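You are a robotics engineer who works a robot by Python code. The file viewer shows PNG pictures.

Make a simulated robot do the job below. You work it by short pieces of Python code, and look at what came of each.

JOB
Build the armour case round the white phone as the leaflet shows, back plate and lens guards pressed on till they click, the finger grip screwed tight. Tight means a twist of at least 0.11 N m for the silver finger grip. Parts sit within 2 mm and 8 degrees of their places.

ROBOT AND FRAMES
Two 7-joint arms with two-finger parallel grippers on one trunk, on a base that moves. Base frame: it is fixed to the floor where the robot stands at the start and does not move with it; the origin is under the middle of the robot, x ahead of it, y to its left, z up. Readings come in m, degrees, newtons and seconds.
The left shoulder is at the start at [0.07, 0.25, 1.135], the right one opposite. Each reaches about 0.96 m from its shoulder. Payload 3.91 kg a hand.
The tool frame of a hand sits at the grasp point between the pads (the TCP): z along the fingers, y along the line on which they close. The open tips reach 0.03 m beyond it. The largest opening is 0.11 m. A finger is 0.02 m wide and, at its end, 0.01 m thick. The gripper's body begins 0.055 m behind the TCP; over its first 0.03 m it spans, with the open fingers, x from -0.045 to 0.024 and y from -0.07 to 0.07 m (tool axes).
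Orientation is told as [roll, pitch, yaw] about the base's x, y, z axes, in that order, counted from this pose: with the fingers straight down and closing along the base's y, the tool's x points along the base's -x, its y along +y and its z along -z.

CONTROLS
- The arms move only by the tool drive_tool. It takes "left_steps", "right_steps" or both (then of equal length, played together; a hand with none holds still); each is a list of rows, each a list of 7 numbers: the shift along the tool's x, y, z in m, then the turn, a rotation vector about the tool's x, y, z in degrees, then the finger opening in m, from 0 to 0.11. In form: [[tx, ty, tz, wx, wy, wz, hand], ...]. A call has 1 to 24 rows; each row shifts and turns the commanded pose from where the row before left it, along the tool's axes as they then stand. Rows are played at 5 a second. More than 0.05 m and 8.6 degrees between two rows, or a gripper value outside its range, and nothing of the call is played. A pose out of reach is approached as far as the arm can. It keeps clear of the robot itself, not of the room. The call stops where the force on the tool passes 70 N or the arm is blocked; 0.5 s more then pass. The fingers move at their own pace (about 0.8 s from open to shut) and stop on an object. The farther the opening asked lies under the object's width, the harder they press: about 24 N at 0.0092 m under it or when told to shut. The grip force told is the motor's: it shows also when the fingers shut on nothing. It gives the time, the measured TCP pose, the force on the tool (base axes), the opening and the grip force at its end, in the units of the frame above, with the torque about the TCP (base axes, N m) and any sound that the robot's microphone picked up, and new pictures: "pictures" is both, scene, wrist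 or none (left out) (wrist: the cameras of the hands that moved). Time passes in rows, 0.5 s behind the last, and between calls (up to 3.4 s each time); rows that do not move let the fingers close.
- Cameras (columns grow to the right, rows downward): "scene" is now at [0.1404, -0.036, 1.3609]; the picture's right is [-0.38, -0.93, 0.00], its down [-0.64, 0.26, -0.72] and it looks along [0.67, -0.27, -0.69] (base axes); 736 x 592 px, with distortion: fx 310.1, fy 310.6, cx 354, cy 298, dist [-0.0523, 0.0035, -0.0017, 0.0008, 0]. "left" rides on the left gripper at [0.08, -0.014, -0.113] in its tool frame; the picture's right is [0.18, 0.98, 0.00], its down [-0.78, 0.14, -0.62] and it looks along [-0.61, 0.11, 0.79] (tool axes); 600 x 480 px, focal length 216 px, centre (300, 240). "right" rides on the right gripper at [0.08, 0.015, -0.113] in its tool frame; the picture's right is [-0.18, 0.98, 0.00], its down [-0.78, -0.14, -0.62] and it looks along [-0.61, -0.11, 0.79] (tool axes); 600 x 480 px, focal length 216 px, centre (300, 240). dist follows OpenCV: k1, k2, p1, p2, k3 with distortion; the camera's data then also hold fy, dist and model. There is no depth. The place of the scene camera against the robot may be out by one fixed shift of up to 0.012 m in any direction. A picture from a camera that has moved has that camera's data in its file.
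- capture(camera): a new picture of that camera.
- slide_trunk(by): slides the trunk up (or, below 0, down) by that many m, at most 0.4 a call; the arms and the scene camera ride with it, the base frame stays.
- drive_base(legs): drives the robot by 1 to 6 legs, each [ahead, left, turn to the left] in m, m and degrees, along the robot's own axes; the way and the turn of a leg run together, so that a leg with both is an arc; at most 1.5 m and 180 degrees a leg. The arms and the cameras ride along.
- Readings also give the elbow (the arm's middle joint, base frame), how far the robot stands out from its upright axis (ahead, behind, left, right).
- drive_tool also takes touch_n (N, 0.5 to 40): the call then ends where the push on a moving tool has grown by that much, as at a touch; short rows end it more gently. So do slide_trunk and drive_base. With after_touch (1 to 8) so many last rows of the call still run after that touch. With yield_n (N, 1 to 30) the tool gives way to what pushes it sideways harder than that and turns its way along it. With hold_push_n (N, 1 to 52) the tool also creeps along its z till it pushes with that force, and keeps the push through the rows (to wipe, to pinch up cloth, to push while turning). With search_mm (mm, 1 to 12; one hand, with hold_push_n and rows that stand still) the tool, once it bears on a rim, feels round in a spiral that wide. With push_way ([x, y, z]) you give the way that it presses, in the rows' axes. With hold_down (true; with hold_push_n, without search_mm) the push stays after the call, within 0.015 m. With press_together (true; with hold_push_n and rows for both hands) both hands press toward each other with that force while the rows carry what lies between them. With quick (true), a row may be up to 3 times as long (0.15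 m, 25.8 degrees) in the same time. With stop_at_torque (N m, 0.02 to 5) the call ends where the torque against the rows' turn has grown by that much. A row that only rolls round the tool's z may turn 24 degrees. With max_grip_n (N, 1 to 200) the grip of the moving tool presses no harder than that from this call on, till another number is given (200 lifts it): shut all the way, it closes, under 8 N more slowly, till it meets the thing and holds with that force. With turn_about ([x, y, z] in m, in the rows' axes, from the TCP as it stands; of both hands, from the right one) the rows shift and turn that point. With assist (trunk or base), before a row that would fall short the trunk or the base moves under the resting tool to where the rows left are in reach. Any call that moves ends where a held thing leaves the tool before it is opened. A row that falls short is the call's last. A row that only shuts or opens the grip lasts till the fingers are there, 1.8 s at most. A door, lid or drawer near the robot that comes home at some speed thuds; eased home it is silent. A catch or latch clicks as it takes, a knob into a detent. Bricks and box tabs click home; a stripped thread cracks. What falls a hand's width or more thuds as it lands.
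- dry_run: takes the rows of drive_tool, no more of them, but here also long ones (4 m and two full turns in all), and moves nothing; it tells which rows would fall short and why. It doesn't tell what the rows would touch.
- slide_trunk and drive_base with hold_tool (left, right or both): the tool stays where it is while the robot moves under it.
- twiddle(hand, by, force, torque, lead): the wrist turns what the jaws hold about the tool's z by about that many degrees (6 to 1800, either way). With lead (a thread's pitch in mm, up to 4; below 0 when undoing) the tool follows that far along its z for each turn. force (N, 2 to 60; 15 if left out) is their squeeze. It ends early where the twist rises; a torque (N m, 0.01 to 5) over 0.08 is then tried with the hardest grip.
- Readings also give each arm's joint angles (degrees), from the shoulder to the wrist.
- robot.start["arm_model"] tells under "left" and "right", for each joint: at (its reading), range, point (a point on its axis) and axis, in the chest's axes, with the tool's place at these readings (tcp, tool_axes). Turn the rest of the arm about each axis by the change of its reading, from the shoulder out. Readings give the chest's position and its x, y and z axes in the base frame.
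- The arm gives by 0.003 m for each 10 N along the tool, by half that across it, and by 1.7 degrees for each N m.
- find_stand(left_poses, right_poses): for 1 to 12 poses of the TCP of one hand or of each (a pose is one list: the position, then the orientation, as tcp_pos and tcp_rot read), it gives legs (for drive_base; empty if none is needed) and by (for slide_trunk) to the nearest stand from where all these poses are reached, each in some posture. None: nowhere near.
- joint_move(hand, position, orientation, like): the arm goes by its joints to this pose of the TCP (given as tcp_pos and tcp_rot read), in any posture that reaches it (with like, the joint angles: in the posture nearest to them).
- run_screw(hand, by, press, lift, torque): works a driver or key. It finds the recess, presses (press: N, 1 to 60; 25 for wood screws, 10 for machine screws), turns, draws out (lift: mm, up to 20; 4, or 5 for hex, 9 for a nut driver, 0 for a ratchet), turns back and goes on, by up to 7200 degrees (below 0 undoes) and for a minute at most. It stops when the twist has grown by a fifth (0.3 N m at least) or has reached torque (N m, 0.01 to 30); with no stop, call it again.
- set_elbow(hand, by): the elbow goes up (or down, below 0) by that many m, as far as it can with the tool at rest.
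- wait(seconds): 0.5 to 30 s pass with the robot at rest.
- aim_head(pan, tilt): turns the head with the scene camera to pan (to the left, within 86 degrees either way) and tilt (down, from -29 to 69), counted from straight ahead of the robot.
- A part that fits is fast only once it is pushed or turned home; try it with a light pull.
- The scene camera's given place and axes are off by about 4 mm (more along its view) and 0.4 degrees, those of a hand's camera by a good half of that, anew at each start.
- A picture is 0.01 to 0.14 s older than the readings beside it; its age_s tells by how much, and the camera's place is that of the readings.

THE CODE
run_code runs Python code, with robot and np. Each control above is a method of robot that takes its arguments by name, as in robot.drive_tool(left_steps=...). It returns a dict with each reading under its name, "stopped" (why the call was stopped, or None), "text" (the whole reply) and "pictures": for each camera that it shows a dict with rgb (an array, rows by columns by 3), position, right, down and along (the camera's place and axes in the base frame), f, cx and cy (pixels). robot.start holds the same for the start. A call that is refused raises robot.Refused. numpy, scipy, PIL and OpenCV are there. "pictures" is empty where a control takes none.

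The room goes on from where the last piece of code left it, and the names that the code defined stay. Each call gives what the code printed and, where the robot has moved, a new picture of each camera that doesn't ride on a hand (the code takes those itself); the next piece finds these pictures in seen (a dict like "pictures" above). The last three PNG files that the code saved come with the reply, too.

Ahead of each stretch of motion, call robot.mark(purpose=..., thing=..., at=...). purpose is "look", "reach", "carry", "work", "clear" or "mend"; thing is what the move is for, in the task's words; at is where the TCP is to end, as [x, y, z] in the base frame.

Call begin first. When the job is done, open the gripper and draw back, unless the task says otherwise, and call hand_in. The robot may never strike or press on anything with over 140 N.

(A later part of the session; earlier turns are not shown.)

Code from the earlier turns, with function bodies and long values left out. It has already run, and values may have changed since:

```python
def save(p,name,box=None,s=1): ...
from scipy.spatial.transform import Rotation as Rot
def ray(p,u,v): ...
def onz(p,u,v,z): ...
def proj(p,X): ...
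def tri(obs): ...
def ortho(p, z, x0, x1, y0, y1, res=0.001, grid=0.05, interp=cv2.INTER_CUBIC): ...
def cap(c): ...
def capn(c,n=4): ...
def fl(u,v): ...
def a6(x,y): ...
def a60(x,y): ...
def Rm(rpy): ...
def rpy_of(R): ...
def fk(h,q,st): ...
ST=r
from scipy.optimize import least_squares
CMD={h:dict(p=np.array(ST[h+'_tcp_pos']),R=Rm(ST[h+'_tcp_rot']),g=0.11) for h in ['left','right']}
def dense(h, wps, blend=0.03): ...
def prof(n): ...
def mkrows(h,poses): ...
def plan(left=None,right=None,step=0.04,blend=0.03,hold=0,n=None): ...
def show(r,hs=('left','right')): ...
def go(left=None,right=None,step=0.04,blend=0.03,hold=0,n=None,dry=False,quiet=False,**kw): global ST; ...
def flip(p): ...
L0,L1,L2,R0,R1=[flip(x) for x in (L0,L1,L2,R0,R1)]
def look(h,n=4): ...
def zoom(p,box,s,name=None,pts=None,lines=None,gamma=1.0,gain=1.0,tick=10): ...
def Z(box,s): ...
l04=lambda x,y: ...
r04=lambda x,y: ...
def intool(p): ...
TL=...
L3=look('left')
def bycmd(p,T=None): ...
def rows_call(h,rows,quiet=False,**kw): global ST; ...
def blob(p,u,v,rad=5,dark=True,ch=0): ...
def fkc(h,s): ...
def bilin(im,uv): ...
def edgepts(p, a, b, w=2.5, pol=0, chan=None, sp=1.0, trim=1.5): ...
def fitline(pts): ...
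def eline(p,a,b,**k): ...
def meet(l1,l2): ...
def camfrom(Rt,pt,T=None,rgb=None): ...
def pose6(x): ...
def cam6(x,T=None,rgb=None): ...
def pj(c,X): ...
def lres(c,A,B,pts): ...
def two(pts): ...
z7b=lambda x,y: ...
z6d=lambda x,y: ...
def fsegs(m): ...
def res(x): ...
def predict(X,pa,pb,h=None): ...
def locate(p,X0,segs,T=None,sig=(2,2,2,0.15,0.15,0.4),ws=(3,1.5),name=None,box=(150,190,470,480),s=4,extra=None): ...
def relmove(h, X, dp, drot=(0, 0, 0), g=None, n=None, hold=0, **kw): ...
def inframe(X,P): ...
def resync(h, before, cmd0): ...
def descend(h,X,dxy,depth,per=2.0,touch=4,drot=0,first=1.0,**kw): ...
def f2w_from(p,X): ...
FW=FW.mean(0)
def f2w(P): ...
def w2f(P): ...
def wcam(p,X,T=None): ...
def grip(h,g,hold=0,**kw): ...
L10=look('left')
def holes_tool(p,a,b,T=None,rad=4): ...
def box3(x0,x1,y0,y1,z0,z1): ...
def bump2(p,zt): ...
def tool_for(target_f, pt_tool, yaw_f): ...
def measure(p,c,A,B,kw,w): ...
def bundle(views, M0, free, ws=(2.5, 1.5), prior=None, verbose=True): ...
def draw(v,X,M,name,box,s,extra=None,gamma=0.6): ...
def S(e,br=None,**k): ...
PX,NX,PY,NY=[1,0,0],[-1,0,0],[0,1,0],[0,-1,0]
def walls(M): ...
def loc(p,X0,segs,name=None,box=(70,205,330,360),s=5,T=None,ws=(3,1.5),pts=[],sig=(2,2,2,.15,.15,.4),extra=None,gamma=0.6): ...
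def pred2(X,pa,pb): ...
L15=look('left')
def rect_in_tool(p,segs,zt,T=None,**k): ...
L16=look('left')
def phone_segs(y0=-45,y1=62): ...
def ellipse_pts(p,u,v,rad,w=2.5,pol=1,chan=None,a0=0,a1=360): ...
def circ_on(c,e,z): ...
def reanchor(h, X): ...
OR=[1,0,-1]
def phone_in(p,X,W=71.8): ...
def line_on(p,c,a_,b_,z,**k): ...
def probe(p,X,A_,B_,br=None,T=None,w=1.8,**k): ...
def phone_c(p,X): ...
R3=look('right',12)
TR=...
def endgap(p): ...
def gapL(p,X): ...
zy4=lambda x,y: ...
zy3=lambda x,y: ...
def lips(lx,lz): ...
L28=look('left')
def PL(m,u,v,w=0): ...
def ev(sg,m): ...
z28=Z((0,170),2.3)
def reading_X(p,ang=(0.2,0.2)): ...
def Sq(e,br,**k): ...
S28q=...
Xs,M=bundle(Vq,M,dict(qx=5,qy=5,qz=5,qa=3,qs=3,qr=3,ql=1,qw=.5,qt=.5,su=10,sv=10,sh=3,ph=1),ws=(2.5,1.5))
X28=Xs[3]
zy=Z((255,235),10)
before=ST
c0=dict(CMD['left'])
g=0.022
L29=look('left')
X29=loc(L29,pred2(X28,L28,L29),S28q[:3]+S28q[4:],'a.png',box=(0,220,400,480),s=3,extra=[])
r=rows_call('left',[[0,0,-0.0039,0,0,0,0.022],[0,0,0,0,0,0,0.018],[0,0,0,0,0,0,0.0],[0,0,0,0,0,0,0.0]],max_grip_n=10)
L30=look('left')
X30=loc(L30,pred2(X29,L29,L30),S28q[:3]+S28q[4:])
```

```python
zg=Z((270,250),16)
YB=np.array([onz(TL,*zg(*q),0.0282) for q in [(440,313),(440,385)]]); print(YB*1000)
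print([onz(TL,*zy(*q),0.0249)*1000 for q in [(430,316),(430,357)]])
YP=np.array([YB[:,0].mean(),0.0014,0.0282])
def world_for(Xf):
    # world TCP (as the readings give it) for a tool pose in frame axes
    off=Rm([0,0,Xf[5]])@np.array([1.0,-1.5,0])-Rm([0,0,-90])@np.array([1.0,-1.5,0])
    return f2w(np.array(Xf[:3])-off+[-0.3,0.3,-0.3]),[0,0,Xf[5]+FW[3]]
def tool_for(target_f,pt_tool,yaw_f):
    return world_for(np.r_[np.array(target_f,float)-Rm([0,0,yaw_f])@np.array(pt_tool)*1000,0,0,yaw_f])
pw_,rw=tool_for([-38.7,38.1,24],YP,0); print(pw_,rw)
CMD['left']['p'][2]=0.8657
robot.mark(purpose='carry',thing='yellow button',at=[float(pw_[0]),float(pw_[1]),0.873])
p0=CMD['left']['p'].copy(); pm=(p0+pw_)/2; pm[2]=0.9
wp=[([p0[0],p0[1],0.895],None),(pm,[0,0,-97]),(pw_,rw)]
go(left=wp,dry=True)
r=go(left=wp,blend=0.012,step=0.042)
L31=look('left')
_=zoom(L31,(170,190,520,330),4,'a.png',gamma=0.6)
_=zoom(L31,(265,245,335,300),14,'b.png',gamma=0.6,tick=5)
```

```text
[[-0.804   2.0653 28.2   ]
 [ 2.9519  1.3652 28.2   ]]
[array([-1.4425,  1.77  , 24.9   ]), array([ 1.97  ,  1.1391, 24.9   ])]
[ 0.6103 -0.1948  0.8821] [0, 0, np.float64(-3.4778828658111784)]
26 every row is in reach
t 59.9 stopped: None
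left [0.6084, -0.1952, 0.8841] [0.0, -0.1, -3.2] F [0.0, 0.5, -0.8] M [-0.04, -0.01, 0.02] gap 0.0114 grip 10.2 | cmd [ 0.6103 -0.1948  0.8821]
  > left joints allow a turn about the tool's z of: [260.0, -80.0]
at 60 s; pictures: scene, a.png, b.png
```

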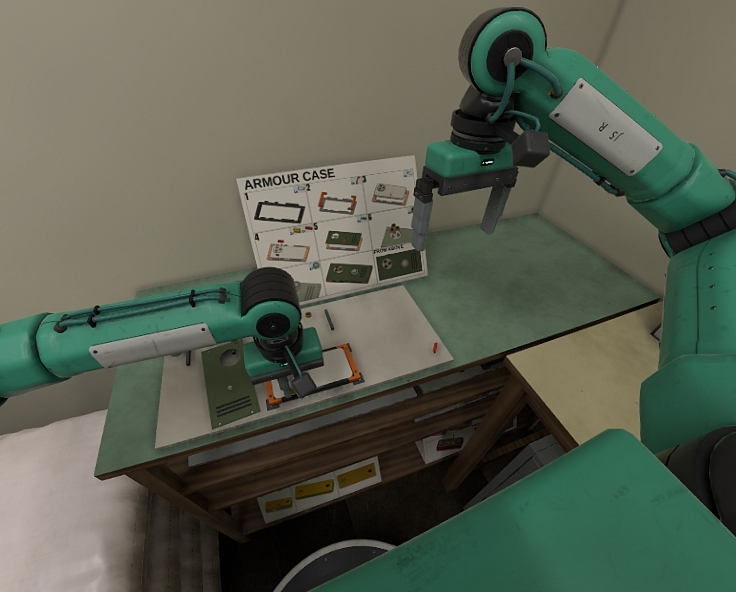

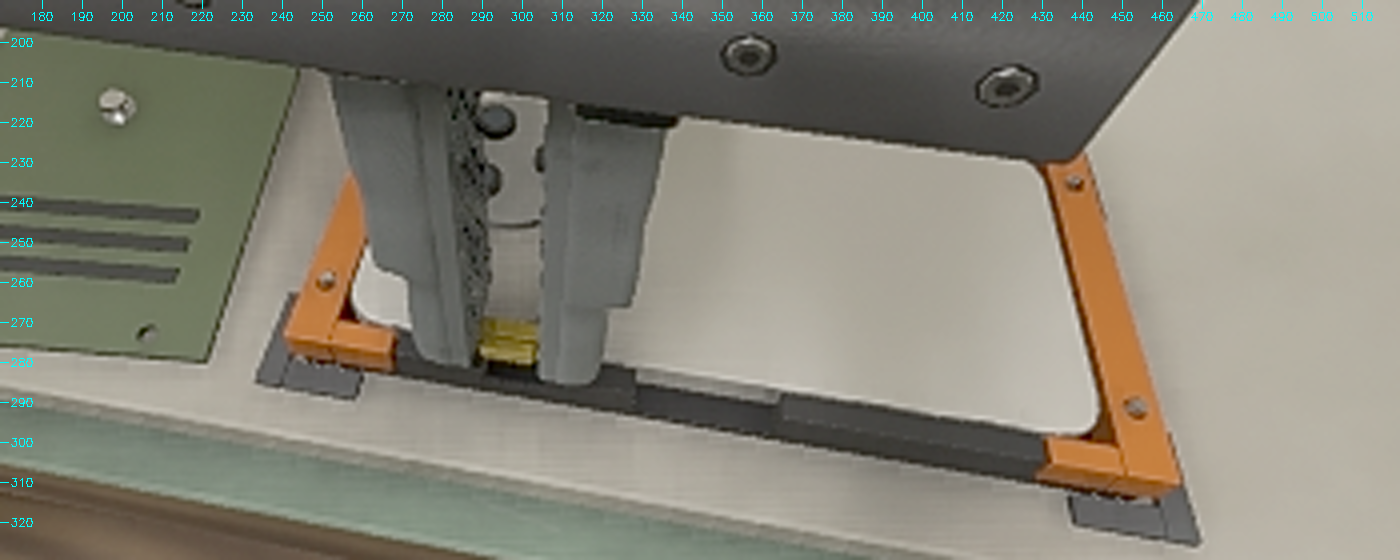

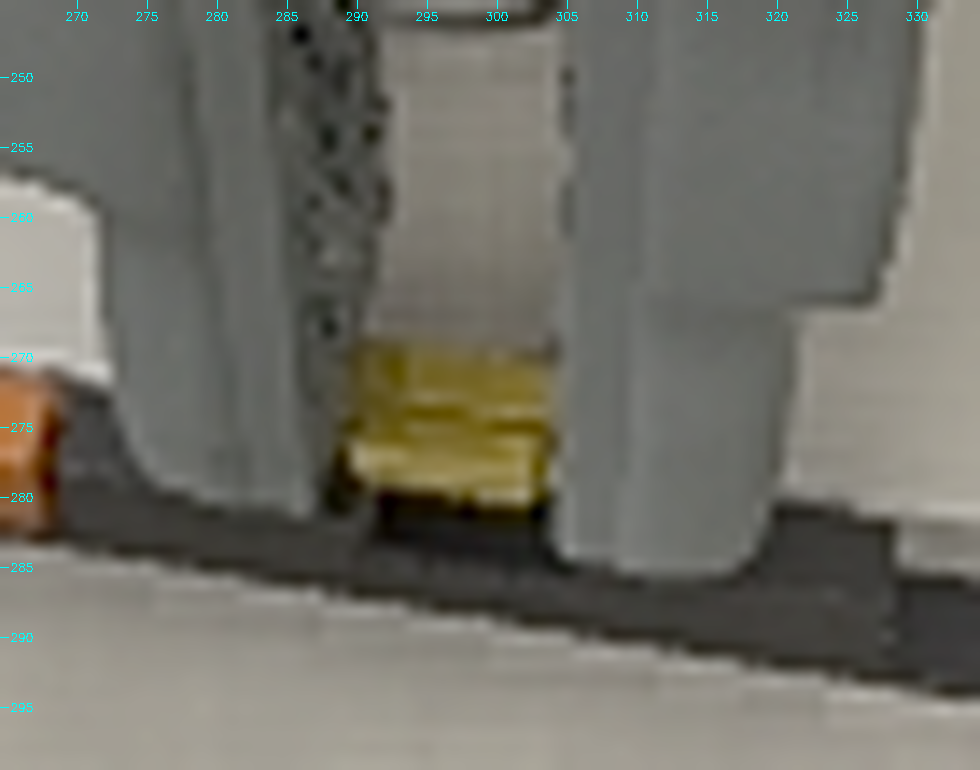

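```python
z31=Z((170,190),4)
M.update(bo2=85.5,phx=-36.0)
S31=[S('[-A,-60,0],[-A,60,0]',NX),S('[phx,-58,10.2],[phx,-17,10.2]',PX),S('[-40,bo,bz],[-5,bo,bz]',NY,chan=OR,sig=.3),S('[-40,-bo2,bz],[30,-bo2,bz]',PY,chan=OR,sig=.3),
     S('[-36.7,-f1,hw],[-36.7,-f1,t]',NY,sig=.25),S('[-36.7,f1,hw],[-36.7,f1,t]',PY,sig=.25),S('[-42,63.0,bz],[-36.7,63.0,bz]',PY,chan=OR,sig=.4)]
def posts_obs(p,X,which,T=None,z='hp-1.6',sig=.35,rad=4):
    c=cam6(X,T); out=[]
    for sx,sy in which:
        e=f'[{sx*28.2},{sy}*py,{z}]'; u,v=pj(c,ev((e,),M))[0]
        q=dict(rgb=np.repeat((p['rgb'].astype(float)@np.array([1,0,-1.]))[...,None],3,2))
        out.append((f'[{sx*28.2},{sy}*py,bz+0.4]',np.array(blob(q,u,v,rad)),sig))
    return out
Xi=reading_X(L31); print(Xi)
Xi=loc(L31,Xi,[],pts=[('[-28.2,py,11]',z31(325,280),.5),('[-28.2,-py,11]',z31(1135,407),.5),('[28.2,-py,11]',z31(1073,181),.5)])
W31=[(-1,1),(-1,-1),(1,-1)]
v=dict(p=L31,X=Xi,segs=S31,pts=posts_obs(L31,Xi,W31),sig=(2,2,1.5,.2,.2,.4))
Xs,M=bundle([v],M,dict(phx=.4,bo2=.3,bo=.3)); X31=Xs[0]
def ybox(X,P,l=6,w=1.7,h=7):
    return [inframe(X,(np.array(e)/1000)) for e in box3(P[0]*1000-w,P[0]*1000+w,P[1]*1000-l,P[1]*1000+l,P[2]*1000+h,P[2]*1000)]
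_=draw(v,X31,M,'a.png',(230,245,380,310),9,extra=walls(M)+lips(41.2,5)+ybox(X31,YP))
print(inframe(X31,YP))
```

```text
[-39.2994  36.8507  53.3765   0.2      0.2      0.1279]
[-38.58  36.8   52.55   0.21   0.2    0.13] was [-39.3   36.85  53.38   0.2    0.2    0.13]
{}
pts [ 0.1 -0.  -0.1 -0.2  0.1  0.2]
[-38.59  37.17  52.27   0.19   0.19   0.17] was [-38.58  36.8   52.55   0.21   0.2    0.13]
{'phx': (-36.14, 0.13), 'bo2': (85.42, 0.21), 'bo': (85.72, 0.24)}
pts [-0.2  0.7 -0.   0.8 -0.2  0.3]
[-39.7636  38.6552  24.0805]
at 60 s; pictures: a.png
```

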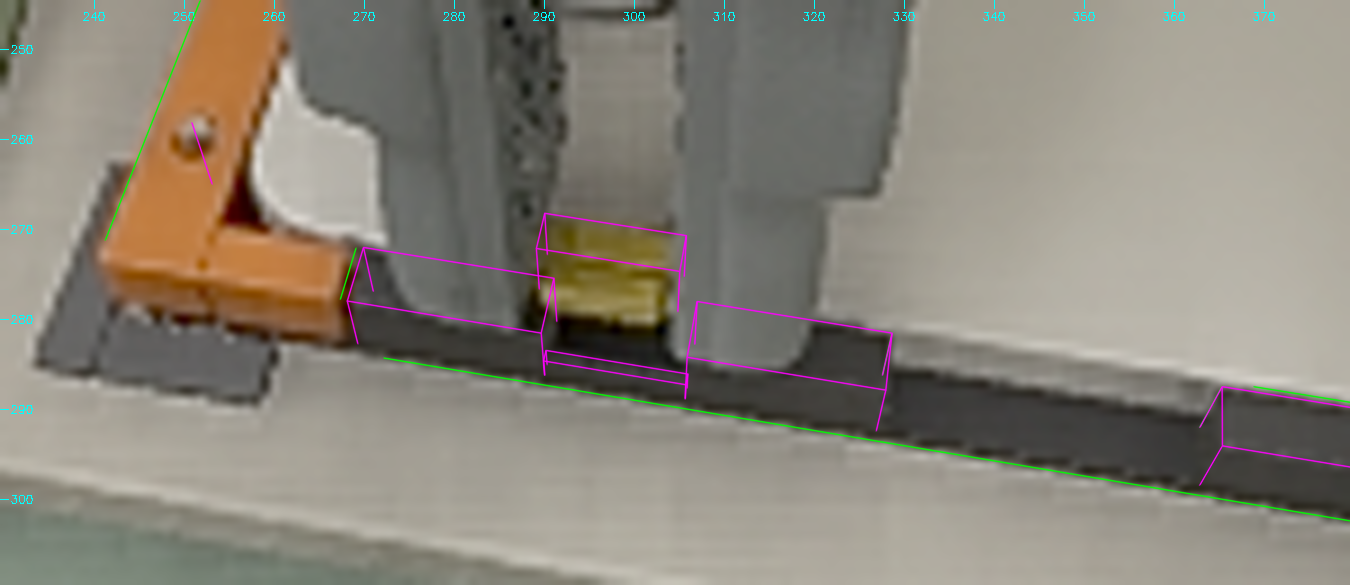

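```python
r=relmove('left',X31,[1.1,-0.55,-5.2],[0,0,-0.15],n=2,hold=1)
L32=look('left')
Xi=pred2(X31,L31,L32)
X32=loc(L32,Xi,S31,pts=posts_obs(L32,Xi,W31))
_=draw(dict(p=L32,segs=S31),X32,M,'a.png',(230,245,380,310),9,extra=walls(M)+lips(41.2,5))
print(inframe(X32,YP))
```

```text
t 61.0 stopped: None
left [0.6105, -0.1952, 0.878] [0.0, -0.1, -3.2] F [-0.3, -0.5, 0.5] M [-0.01, -0.03, 0.0] gap 0.0114 grip 9.7 | cmd [ 0.6114 -0.1955  0.8769]
  > left joints allow a turn about the tool's z of: [260.0, -80.0]
[-37.5   36.49  46.44   0.21   0.23   0.13] was [-37.23  36.92  46.48   0.25   0.22   0.21]
{}
  big 0 [-36.7,-f1,hw],[-36.7,-f1,t] [-0.41 -0.7 ]
pts [ 1.   1.4 -0.1  1.3  1.3  2.3]
[-38.6861  37.9928  18.2476]
at 61 s; pictures: scene, a.png
```

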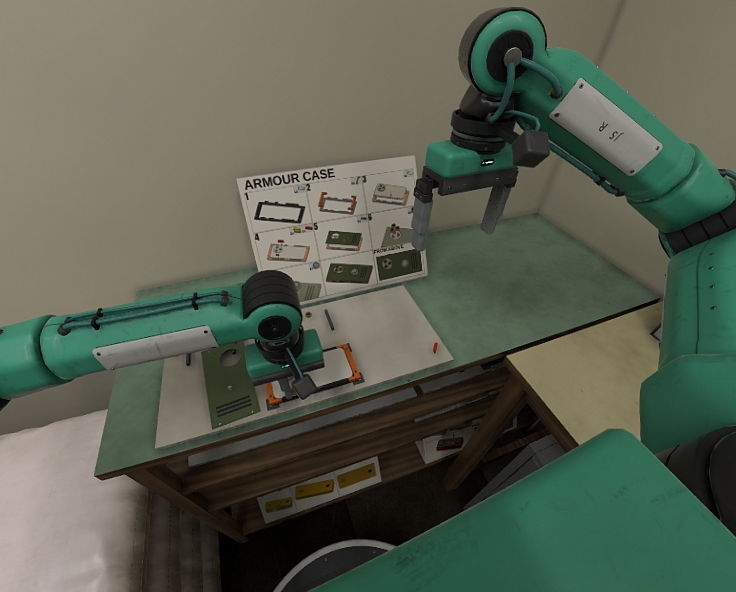

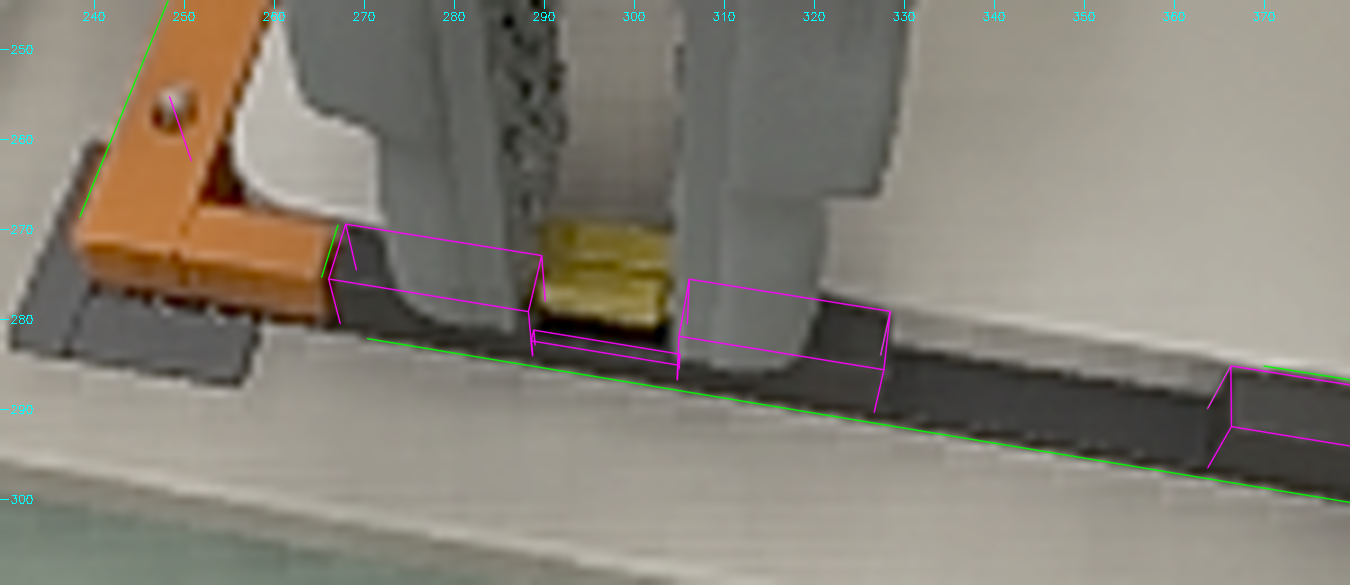

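```python
r=descend('left',X32,[0,0.1],4.0,per=1.0,touch=4,first=1.0)
L33=look('left')
Xi=pred2(X32,L32,L33)
X33=loc(L33,Xi,S31,pts=posts_obs(L33,Xi,W31[:2]))
_=draw(dict(p=L33,segs=S31),X33,M,'a.png',(230,245,380,310),9,extra=walls(M)+lips(41.2,5))
print(inframe(X33,YP))
_=zoom(L33,(265,245,335,300),14,'b.png',gamma=0.6,tick=5)
```

```text
t 62.4 stopped: stopped in row 4 (left hand): the force on the tool changed by as much as was asked; the commanded pose now lies on the row's line, as far along as the tool got
left [0.611, -0.1954, 0.8764] [0.0, -0.1, -3.2] F [0.2, -0.1, -0.1] M [-0.03, 0.01, -0.01] gap 0.0114 grip 9.5 | cmd [ 0.6114 -0.1955  0.8769]
  > left joints allow a turn about the tool's z of: [260.0, -80.0]
  > stopped in row 4 (left hand): the force on the tool changed by as much as was asked; the commanded pose now lies on the row's line, as far along as the tool got
[-36.96  36.79  45.4    0.1    0.2    0.15] was [-37.22  36.6   45.35   0.12   0.23   0.13]
{}
pts [ 1.   1.  -0.3  1. ]
[-38.1383  38.2366  17.2059]
at 62 s; pictures: scene, a.png, b.png
```

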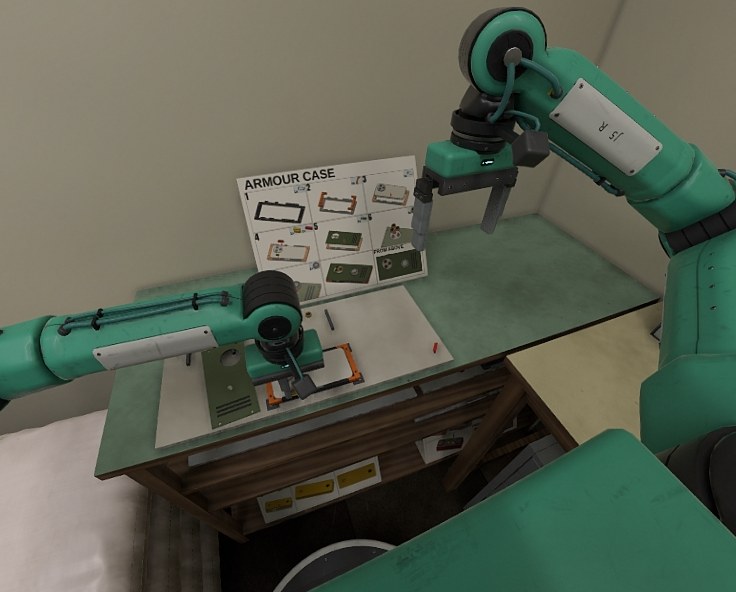

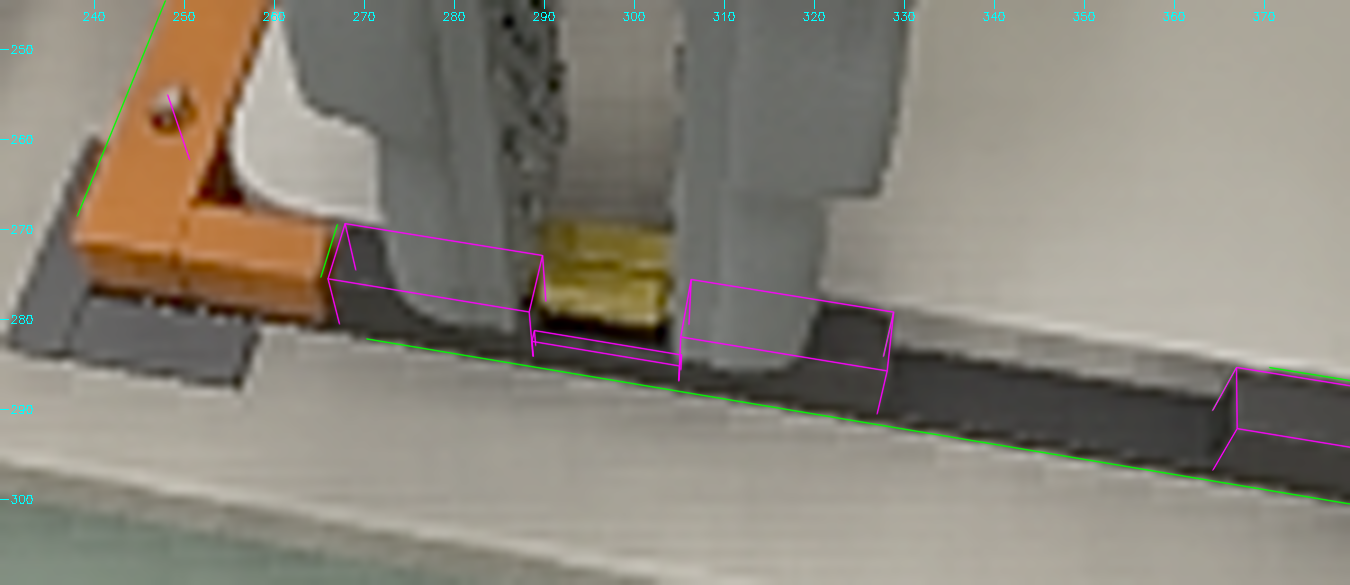

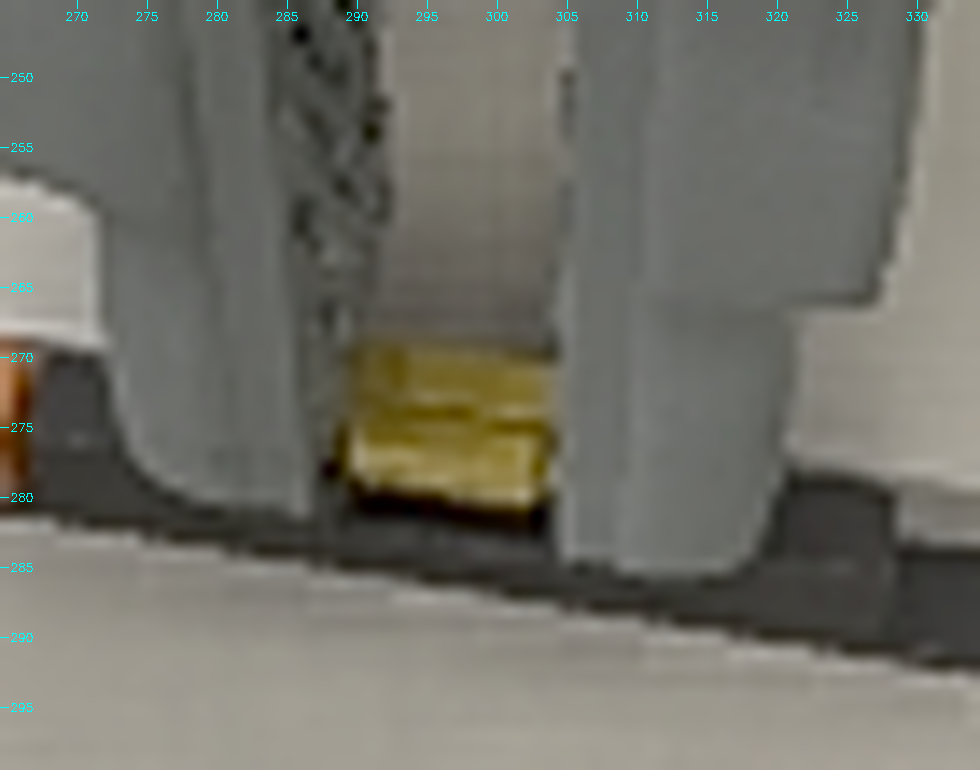

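```python
r=relmove('left',X33,[-0.6,-0.3,0.0],n=1,hold=1,quiet=True)
L34=look('left')
Xi=pred2(X33,L33,L34)
X34=loc(L34,Xi,S31,pts=posts_obs(L34,Xi,W31[:2]))
print(inframe(X34,YP))
```

```text
[-37.13  36.4   44.78   0.17   0.11   0.15] was [-36.83  36.44  44.51   0.19   0.13   0.13]
{}
  big 0 [-36.7,-f1,hw],[-36.7,-f1,t] [-0.37 -0.65]
pts [-0.2  0.7 -0.1  1. ]
[-38.2618  37.8801  16.5833]
at 63 s; pictures: scene
```

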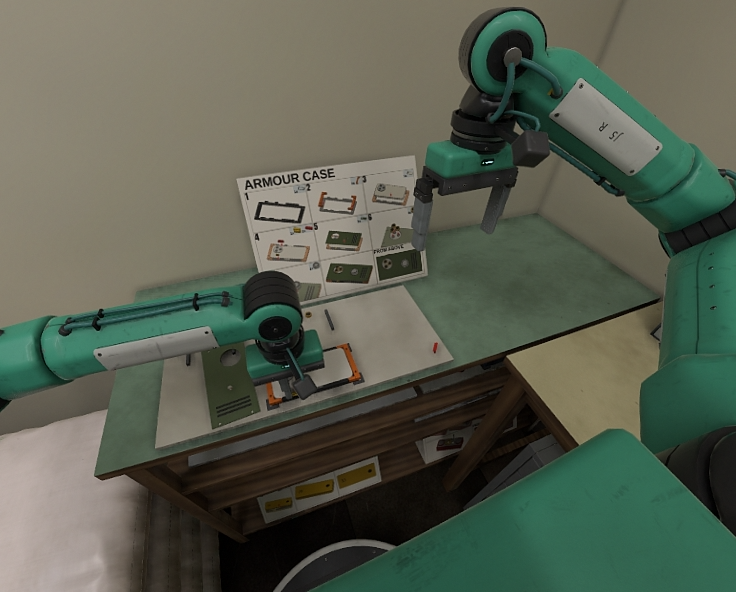

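```python
r=descend('left',X34,[-0.45,0.0],3.4,per=1.0,touch=4,first=0.4)
L35=look('left')
Xi=pred2(X34,L34,L35)
X35=loc(L35,Xi,S31,pts=posts_obs(L35,Xi,W31[:2]))
print(inframe(X35,YP))
_=zoom(L35,(265,245,335,300),14,'b.png',gamma=0.6,tick=5)
```

```text
t 63.9 stopped: None
left [0.6107, -0.1967, 0.872] [0.0, -0.1, -3.2] F [0.1, 1.4, 3.0] M [0.03, 0.01, 0.01] gap 0.0114 grip 9.7 | cmd [ 0.6103 -0.1956  0.8727]
  > left joints allow a turn about the tool's z of: [260.0, -90.0]
[-36.95  36.45  42.18   0.12   0.21   0.04] was [-37.69  35.78  42.01   0.05   0.24   0.14]
{}
pts [-0.3  0.7 -0.7  1.2]
[-38.1324  37.9085  13.9888]
at 64 s; pictures: scene, b.png
```

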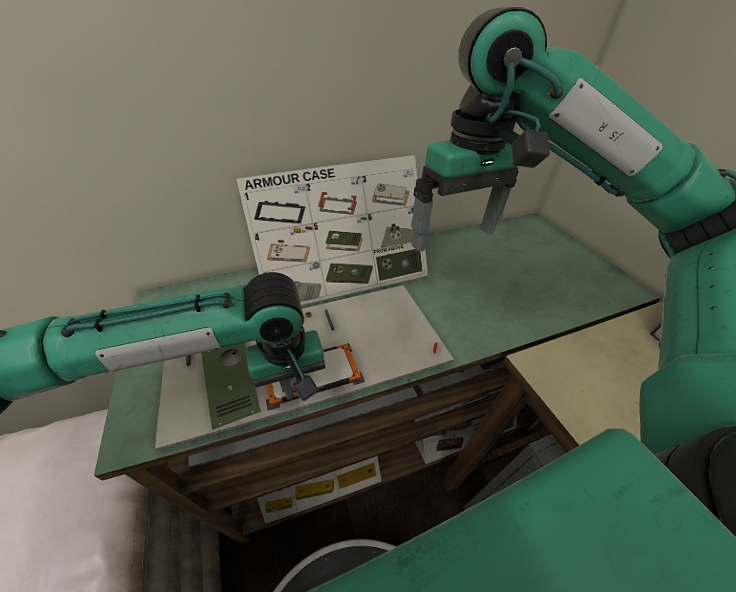

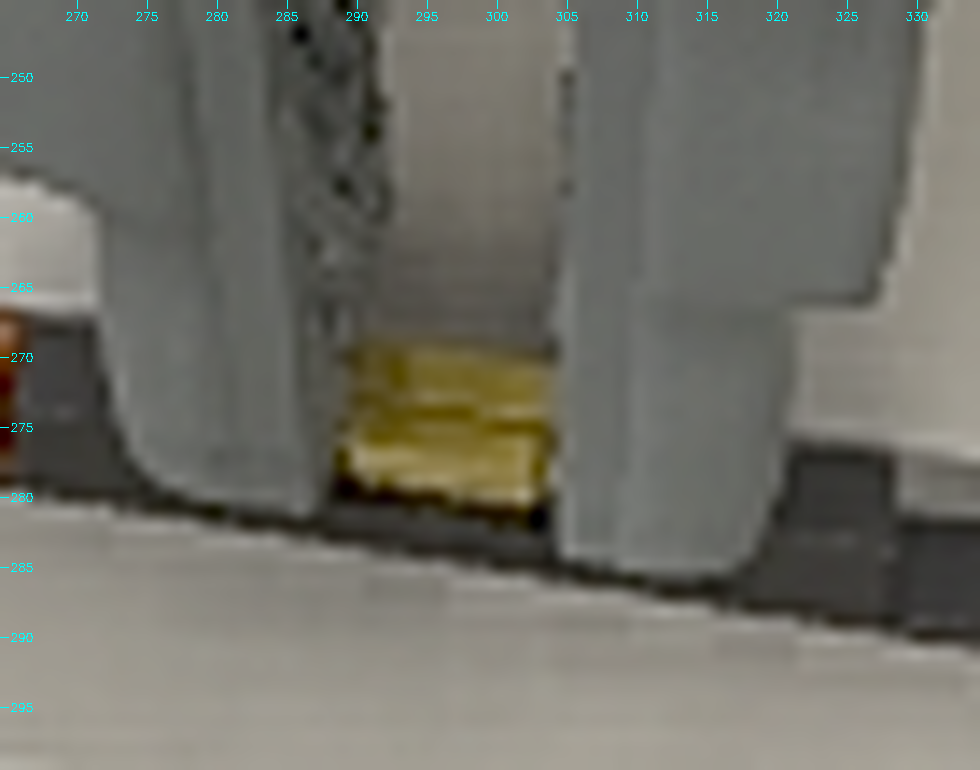

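```python
robot.mark(purpose='clear',thing='yellow button',at=[0.610,-0.196,0.89])
r=rows_call('left',[[0,0,-0.0007,0,0,0,0.0],[0,0,0,0,0,0,0.019]])
L36=look('left')
Xi=pred2(X35,L35,L36)
X36=loc(L36,Xi,S31,pts=posts_obs(L36,Xi,W31[:2]))
ex=walls(M)+lips(41.2,5)+box3(-40.3,-36.9,32.1,44.1,2.1,9.1)
save(np.hstack([zoom(L36,(275,255,320,295),14,gamma=0.6,tick=5),draw(dict(p=L36),X36,M,None,(275,255,320,295),14,extra=ex)]),'a.png')
c=[onz(R3,*q,0.8372) for q in [(316.2,340.3),(310.0,352.0)]]; print(c)
```

```text
t 64.6 stopped: None
left [0.6107, -0.1982, 0.8728] [0.1, -0.1, -3.3] F [0.6, 0.2, -1.0] M [0.02, 0.02, 0.02] gap 0.0194 grip 0.1 | cmd [ 0.6103 -0.1956  0.8734]
  > left joints allow a turn about the tool's z of: [260.0, -90.0]
[-37.    35.59  42.36   0.21   0.21  -0.01] was [-36.92  35.48  42.85   0.23   0.22  -0.06]
{}
pts [0.8 0.8 0.  1.4]
[array([ 0.6161, -0.4977,  0.8372]), array([ 0.5999, -0.4832,  0.8372])]
at 65 s; pictures: scene, a.png
```

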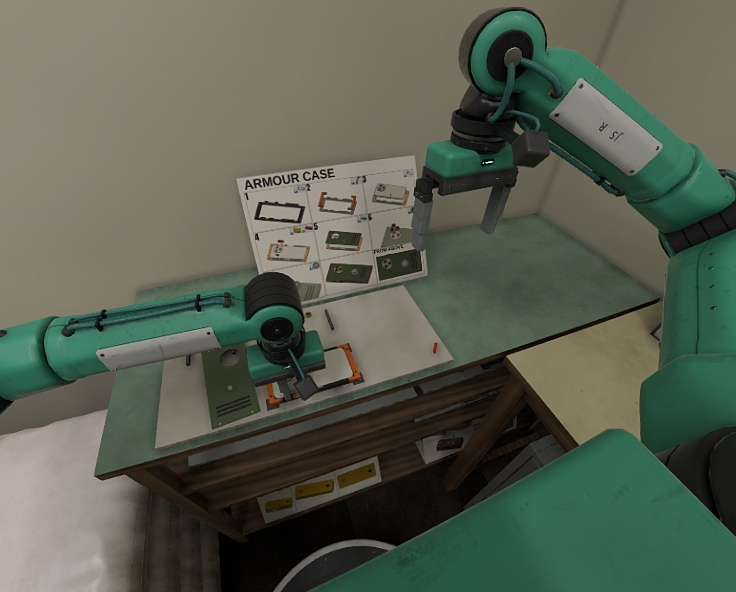

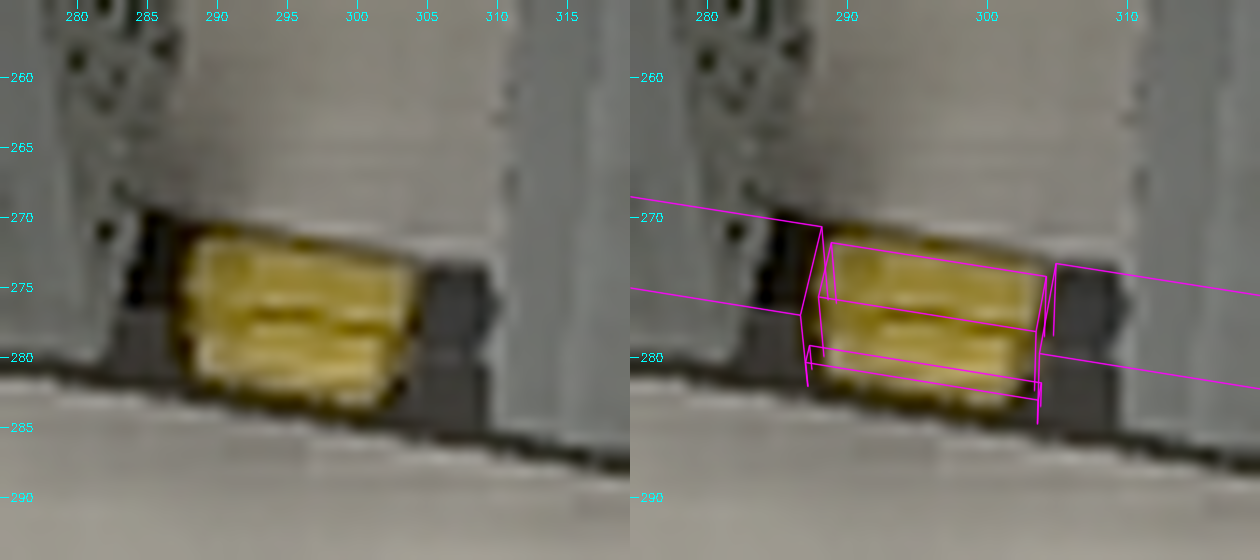

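```python
p0=CMD['left']['p'].copy()
wl=[([p0[0],p0[1],0.897],None,0.02),([0.608,-0.4905,0.881],[0,0,-132],0.04)]
wr=[([0.64,-0.68,1.131],None,0.11)]
pl=plan(left=wl,blend=0.012); N=len(pl['left']); pr=plan(right=wr,n=9)['right']; pr=pr+[pr[-1]]*(N-9)
print(N,robot.dry_run(left_steps=mkrows('left',pl['left']),right_steps=mkrows('right',pr))['text'])
```

```text
19 left hand would fall short: row 16, 17, 18, 19 (row 16: joint 2 at its end (1 is at the shoulder); short by 0.005 m and 2.0 degrees; no clear posture reaches the last pose from here; it does with the base -0.071 m ahead and -0.071 to the left; it does with the tool turned by [-20.0, -22.0, 0.0] degrees about the base axes; with assist the robot looks for a place from which the rows are in reach)
at 65 s; pictures: scene
```

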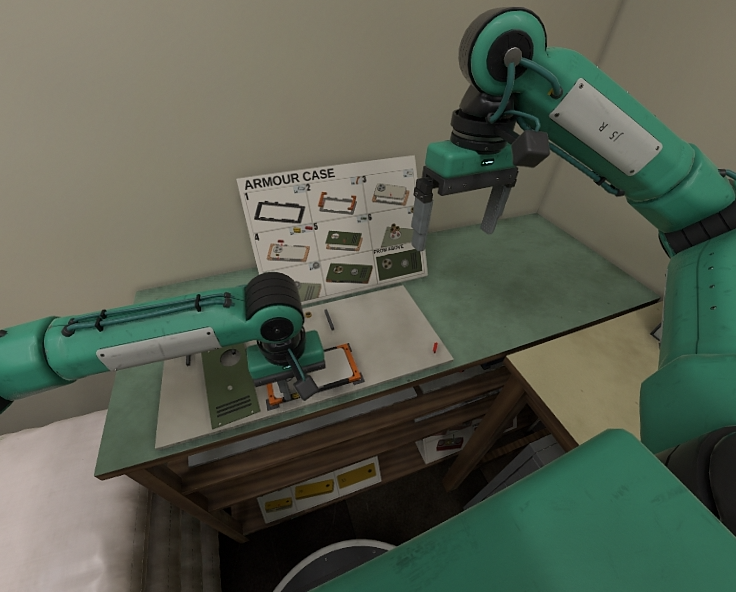

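```python
CMD['right']['p']=np.array([0.6105,-0.467,1.131]); CMD['right']['R']=Rm([0.1,0.1,0.2])
p0=CMD['left']['p'].copy()
wl=[([p0[0],p0[1],0.9],None,0.02),([0.70,0.05,0.92],[0,0,-178],0.105)]
wr=[([0.608,-0.4905,0.882],[0,0,-132],0.038)]
rr=go(left=wl,right=wr,dry=True)
if 'every row' in rr['text']:
    robot.mark(purpose='reach',thing='red button',at=[0.608,-0.4905,0.866])
    r=go(left=wl,right=wr,blend=0.012,step=0.0424)
    R4=look('right'); L37=look('left')
    _=zoom(R4,(0,170,600,480),2.3,'a.png',gamma=0.8,tick=20)
    _=zoom(R4,(255,235,355,315),10,'b.png',gamma=0.7,tick=5)
    _=zoom(L37,(0,170,600,480),2.3,'c.png',gamma=0.8,tick=20)
```

```text
25 every row is in reach
t 70.4 stopped: None
left [0.6982, 0.0495, 0.9209] [0.1, -0.2, -177.9] F [0.7, 0.2, 0.5] M [0.0, 0.04, -0.01] gap 0.1034 grip 0.0 | cmd [0.7  0.05 0.92]
right [0.6075, -0.4895, 0.8838] [0.0, -0.1, -132.0] F [-0.8, 0.1, 0.3] M [0.01, -0.01, 0.01] gap 0.0386 grip 0.0 | cmd [ 0.608  -0.4905  0.882 ]
  > left joints allow a turn about the tool's z of: [60.0, -280.0]
  > right joints allow a turn about the tool's z of: [160.0, -180.0]
at 70 s; pictures: scene, a.png, b.png, c.png
```

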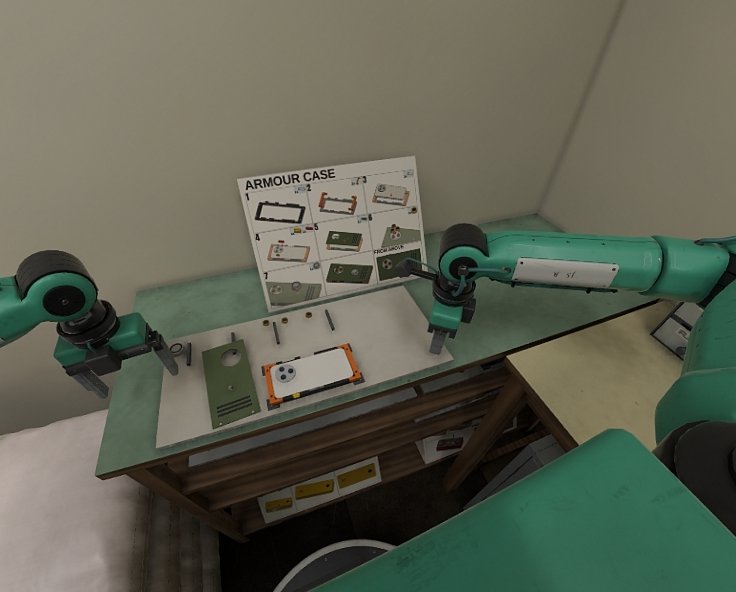

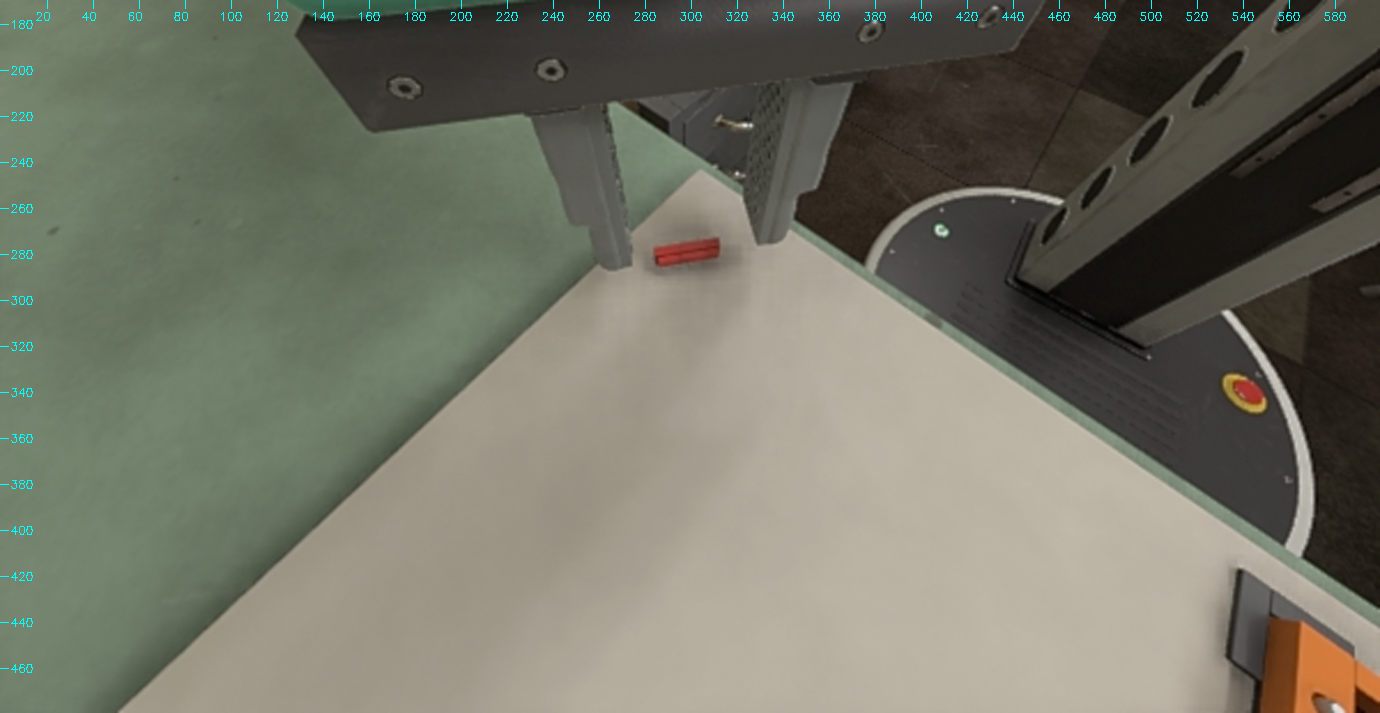

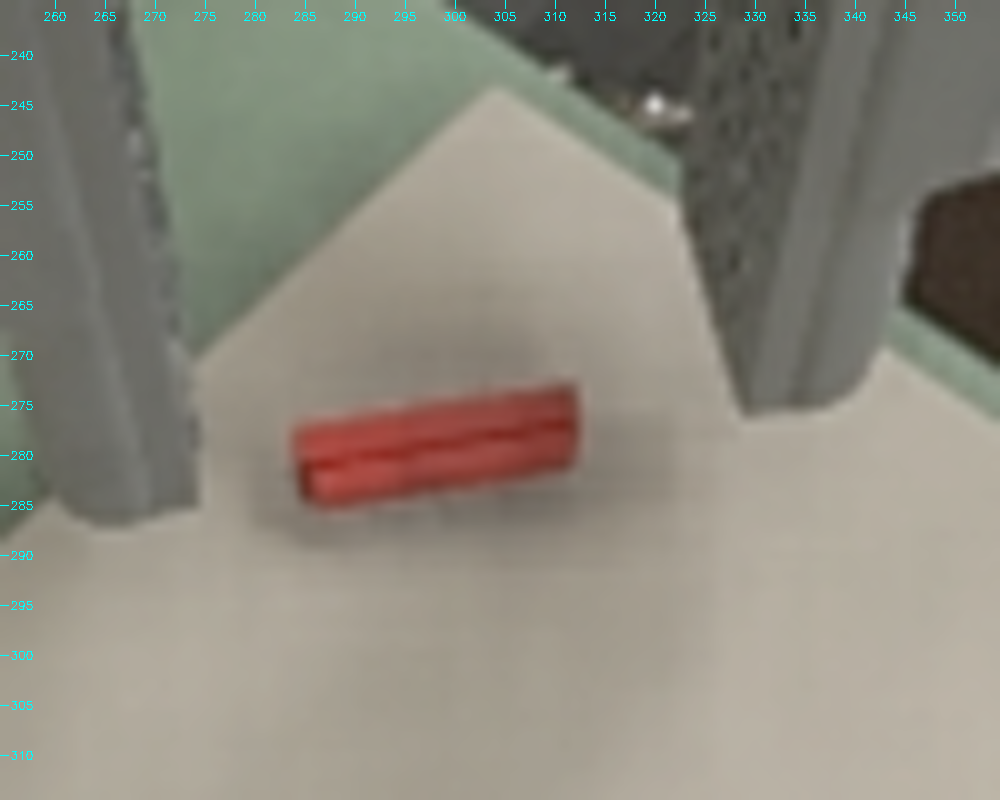

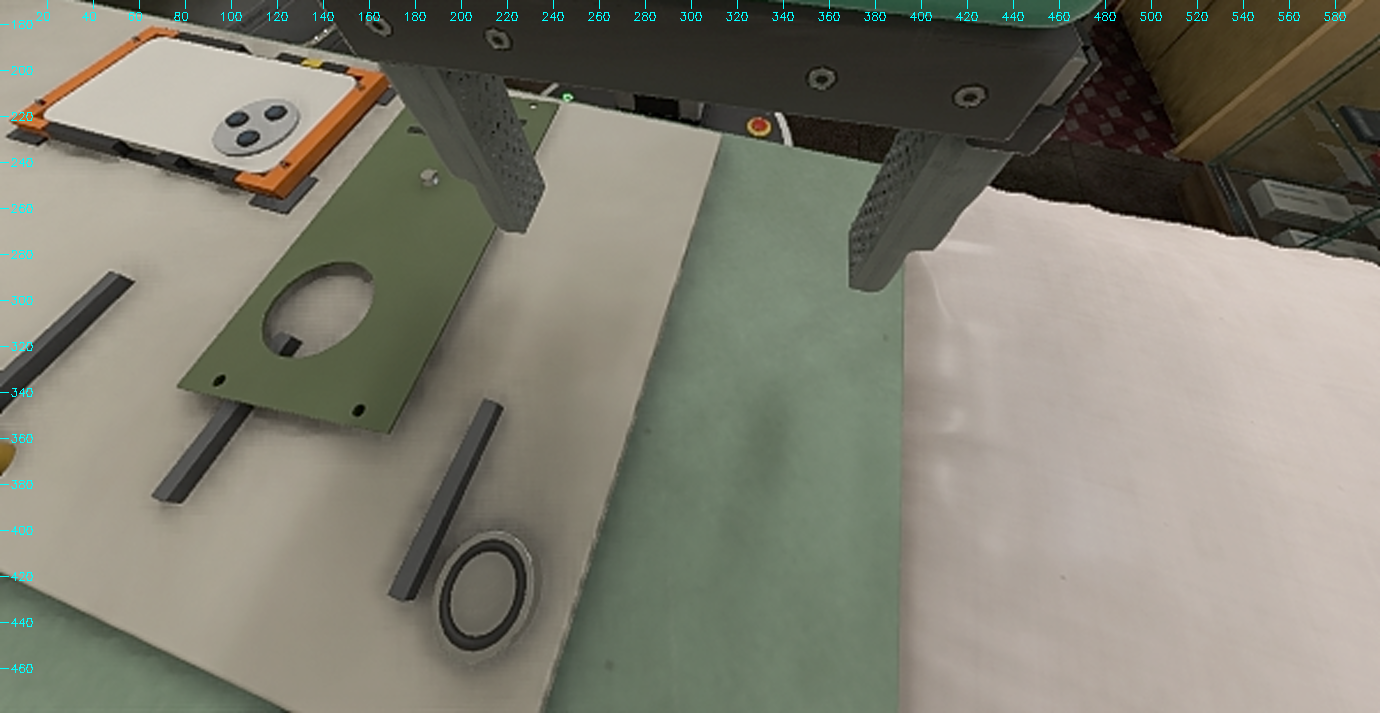

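```python
def scr(p,pts,rad=4): return [blob(p,*q,rad,ch=None) for q in pts]
sl=scr(L37,[z28(378,25),z28(498,38),z28(821,78),z28(969,96)]); sr=scr(R4,[z28(404,87),z28(551,70),z28(871,31),z28(991,15)])
print(np.round(sl,2),np.round(sr,2))
def finger_obs(p,T,yc):
    h=p['hand']; g=p['st'][h+'_finger_gap']*1000; out=[]
    for sgn in (1,-1):
        yy=yc+sgn*(g/2+0.3)
        if abs(yy-T['position'][1]*1000)>6:
            e=measure(p,T,[-7,yy,30],[8,yy,30],dict(bright=[0,-sgn,0]),2.5)
            if len(e)>5: out.append(('in',sgn,g,two(e)))
        e=measure(p,T,[9.8,yc+sgn*(g/2+0.5),30],[9.8,yc+sgn*(g/2+7),30],dict(bright=[1,0,0]),3)
        if len(e)>3: out.append(('fr',sgn,g,e.mean(0)[None]))
    return out
FO=[(0,o) for p in (L2,L3,L15,L10,L28,L37) for o in finger_obs(p,TL,1.3)]
R3['hand']='right'
for q in [zy(742,417),zy(200,508)]: print(onz(TR,*q,0.03))
yc=np.mean([onz(TR,*q,0.03)[1] for q in [zy(742,417),zy(200,508)]])*1000
R0['hand']='right'
FO+=[(1,o) for p in (R3,R4) for o in finger_obs(p,TR,yc)]
def adj(T,x):
    Q=Rot.from_rotvec(np.radians(x[3:6])).as_matrix(); return dict(T,position=T['position']+x[:3]/1000,right=Q@T['right'],down=Q@T['down'],along=Q@T['along'])
def f(x):
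    T=[TL,adj(TR,x[:6])]; sx,sz,s1,s2,yc,fx,fz,dg,ys=x[6:]; o=[]
    for i,ss in enumerate((sl,sr)): o+=list((pj(T[i],[[sx,ys+y,sz] for y in (s2,s1,-s1,-s2)])-ss).ravel()/0.25)
    for i,(k,sgn,g,q) in FO:
        yy=yc+sgn*(g/2+dg)
        o+=list(lres(T[i],[-7,yy,fz],[7,yy,fz],q)/0.25) if k=='in' else list(lres(T[i],[fx,-50,fz],[fx,50,fz],q)/0.25)
    return np.r_[o,x[:3]/3,x[3:6]/0.3]
so=least_squares(f,[0,0,0,0,0,0,15,-50,25,50,1.3,9.6,30,0.3,1.3],loss='soft_l1'); print(so.x,np.sqrt(np.diag(np.linalg.inv(so.jac.T@so.jac)))); print(so.fun.round(1))
TR2=adj(TR,so.x[:6])
zt=(0.8838-0.8302+0.0004-0.007)
print([(onz(TR2,*zy(*q),zt)*1000).round(1) for q in [(292,428),(580,380),(580,417),(296,459)]])
```

```text
[[163.17 181.72]
 [216.41 186.28]
 [356.79 204.12]
 [421.27 211.83]] [[175.56 208.28]
 [239.22 200.52]
 [379.67 184.73]
 [430.54 177.78]]
[ 0.0081 -0.0207  0.03  ]
[0.0083 0.0196 0.03  ]
[  1.6929   2.4345  -0.1742   0.1133  -0.1361   0.1062  23.2162 -63.2027  25.2196  45.9388   1.2874   9.1384  30.9583   0.7479   1.6158] [0.2301 0.6749 0.1616 0.1725 0.1004 0.1583 0.6308 0.5534 0.2986 0.4981 0.0607 0.2395 0.4662 0.1548 0.1739]
[ 0.9 -4.1 -2.2  3.   0.7 -0.2 -0.3  0.1 -0.3 -0.2  0.7  0.6 -2.3 -2.4  0.9  1.   0.  -0.   0.4 -0.9  0.3 -0.3  0.5 -0.   0.3  5.6  5.  -2.4  0.1 -0.1  1.1
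  0.   0.1 -0.4 -0.1 -0.4  0.2  0.1 -0.3 -0.3  0.5 -0.6  0.   0.3  1.1 -0.5 -1.1 -0.6 -0.2  0.7 -0.5  0.5  0.5 -0.5  0.3 -0.8 -1.   0.6  0.6  0.8 -0.1  0.4
 -0.5  0.4]
[array([-5. , 13.9, 47. ]), array([ -5.1, -10.6,  47. ]), array([-1.7, -9.8, 47. ]), array([-2.1, 13.9, 47. ])]
at 70 s; pictures: none, as the robot has not moved
```

```python
TR0=dict(TR); TR=TR2
r=rows_call('right',[[-0.0012,0.0002,0.005,0,0,0,0.036],[-0.0016,0.0002,0.007,0,0,0,0.035],[-0.0007,0,0.004,0,0,0,0.034],[0,0,0.002,0,0,0,0.034]])
R5=look('right')
def zread(p):
    s=p['st']; h=p['hand']; R=Rm(s[h+'_tcp_rot']); T=TL if h=='left' else TR0
    return np.array([s[h+'_tcp_pos'][2],(p['position']-R@T['position'])[2],fkc(h,s)[0][2]])*1000-FW[2]*1000
for p in (R3,R4,R5): print(zread(p))
for p,X in [(L28,X28),(L29,X29),(L30,X30),(L31,X31),(L32,X32),(L33,X33),(L35,X35),(L36,X36)]: print('left',zread(p)-X[2])
_=zoom(R5,(255,235,355,315),10,'b.png',gamma=0.7,tick=5)
```

```text
t 71.5 stopped: None
right [0.605, -0.4936, 0.8645] [0.0, -0.1, -132.0] F [0.1, -0.6, 1.1] M [-0.02, -0.02, -0.03] gap 0.0345 grip 0.0 | cmd [ 0.606  -0.4934  0.864 ]
  > right joints allow a turn about the tool's z of: [160.0, -180.0]
[301.7066 301.2173 303.5707]
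[53.6066 53.0464 55.8705]
[34.3066 36.0464 38.5735]
left [-0.0192  0.2413  2.1812]
left [-0.5975  0.2941  2.053 ]
left [-0.2966 -0.3524  2.4434]
left [1.6346 0.5744 2.3427]
left [1.3689 1.5087 2.1106]
left [0.8073 1.2471 2.3243]
left [-0.375  -0.3352  2.3602]
left [0.2471 0.2115 2.6867]
at 72 s; pictures: scene, b.png
```

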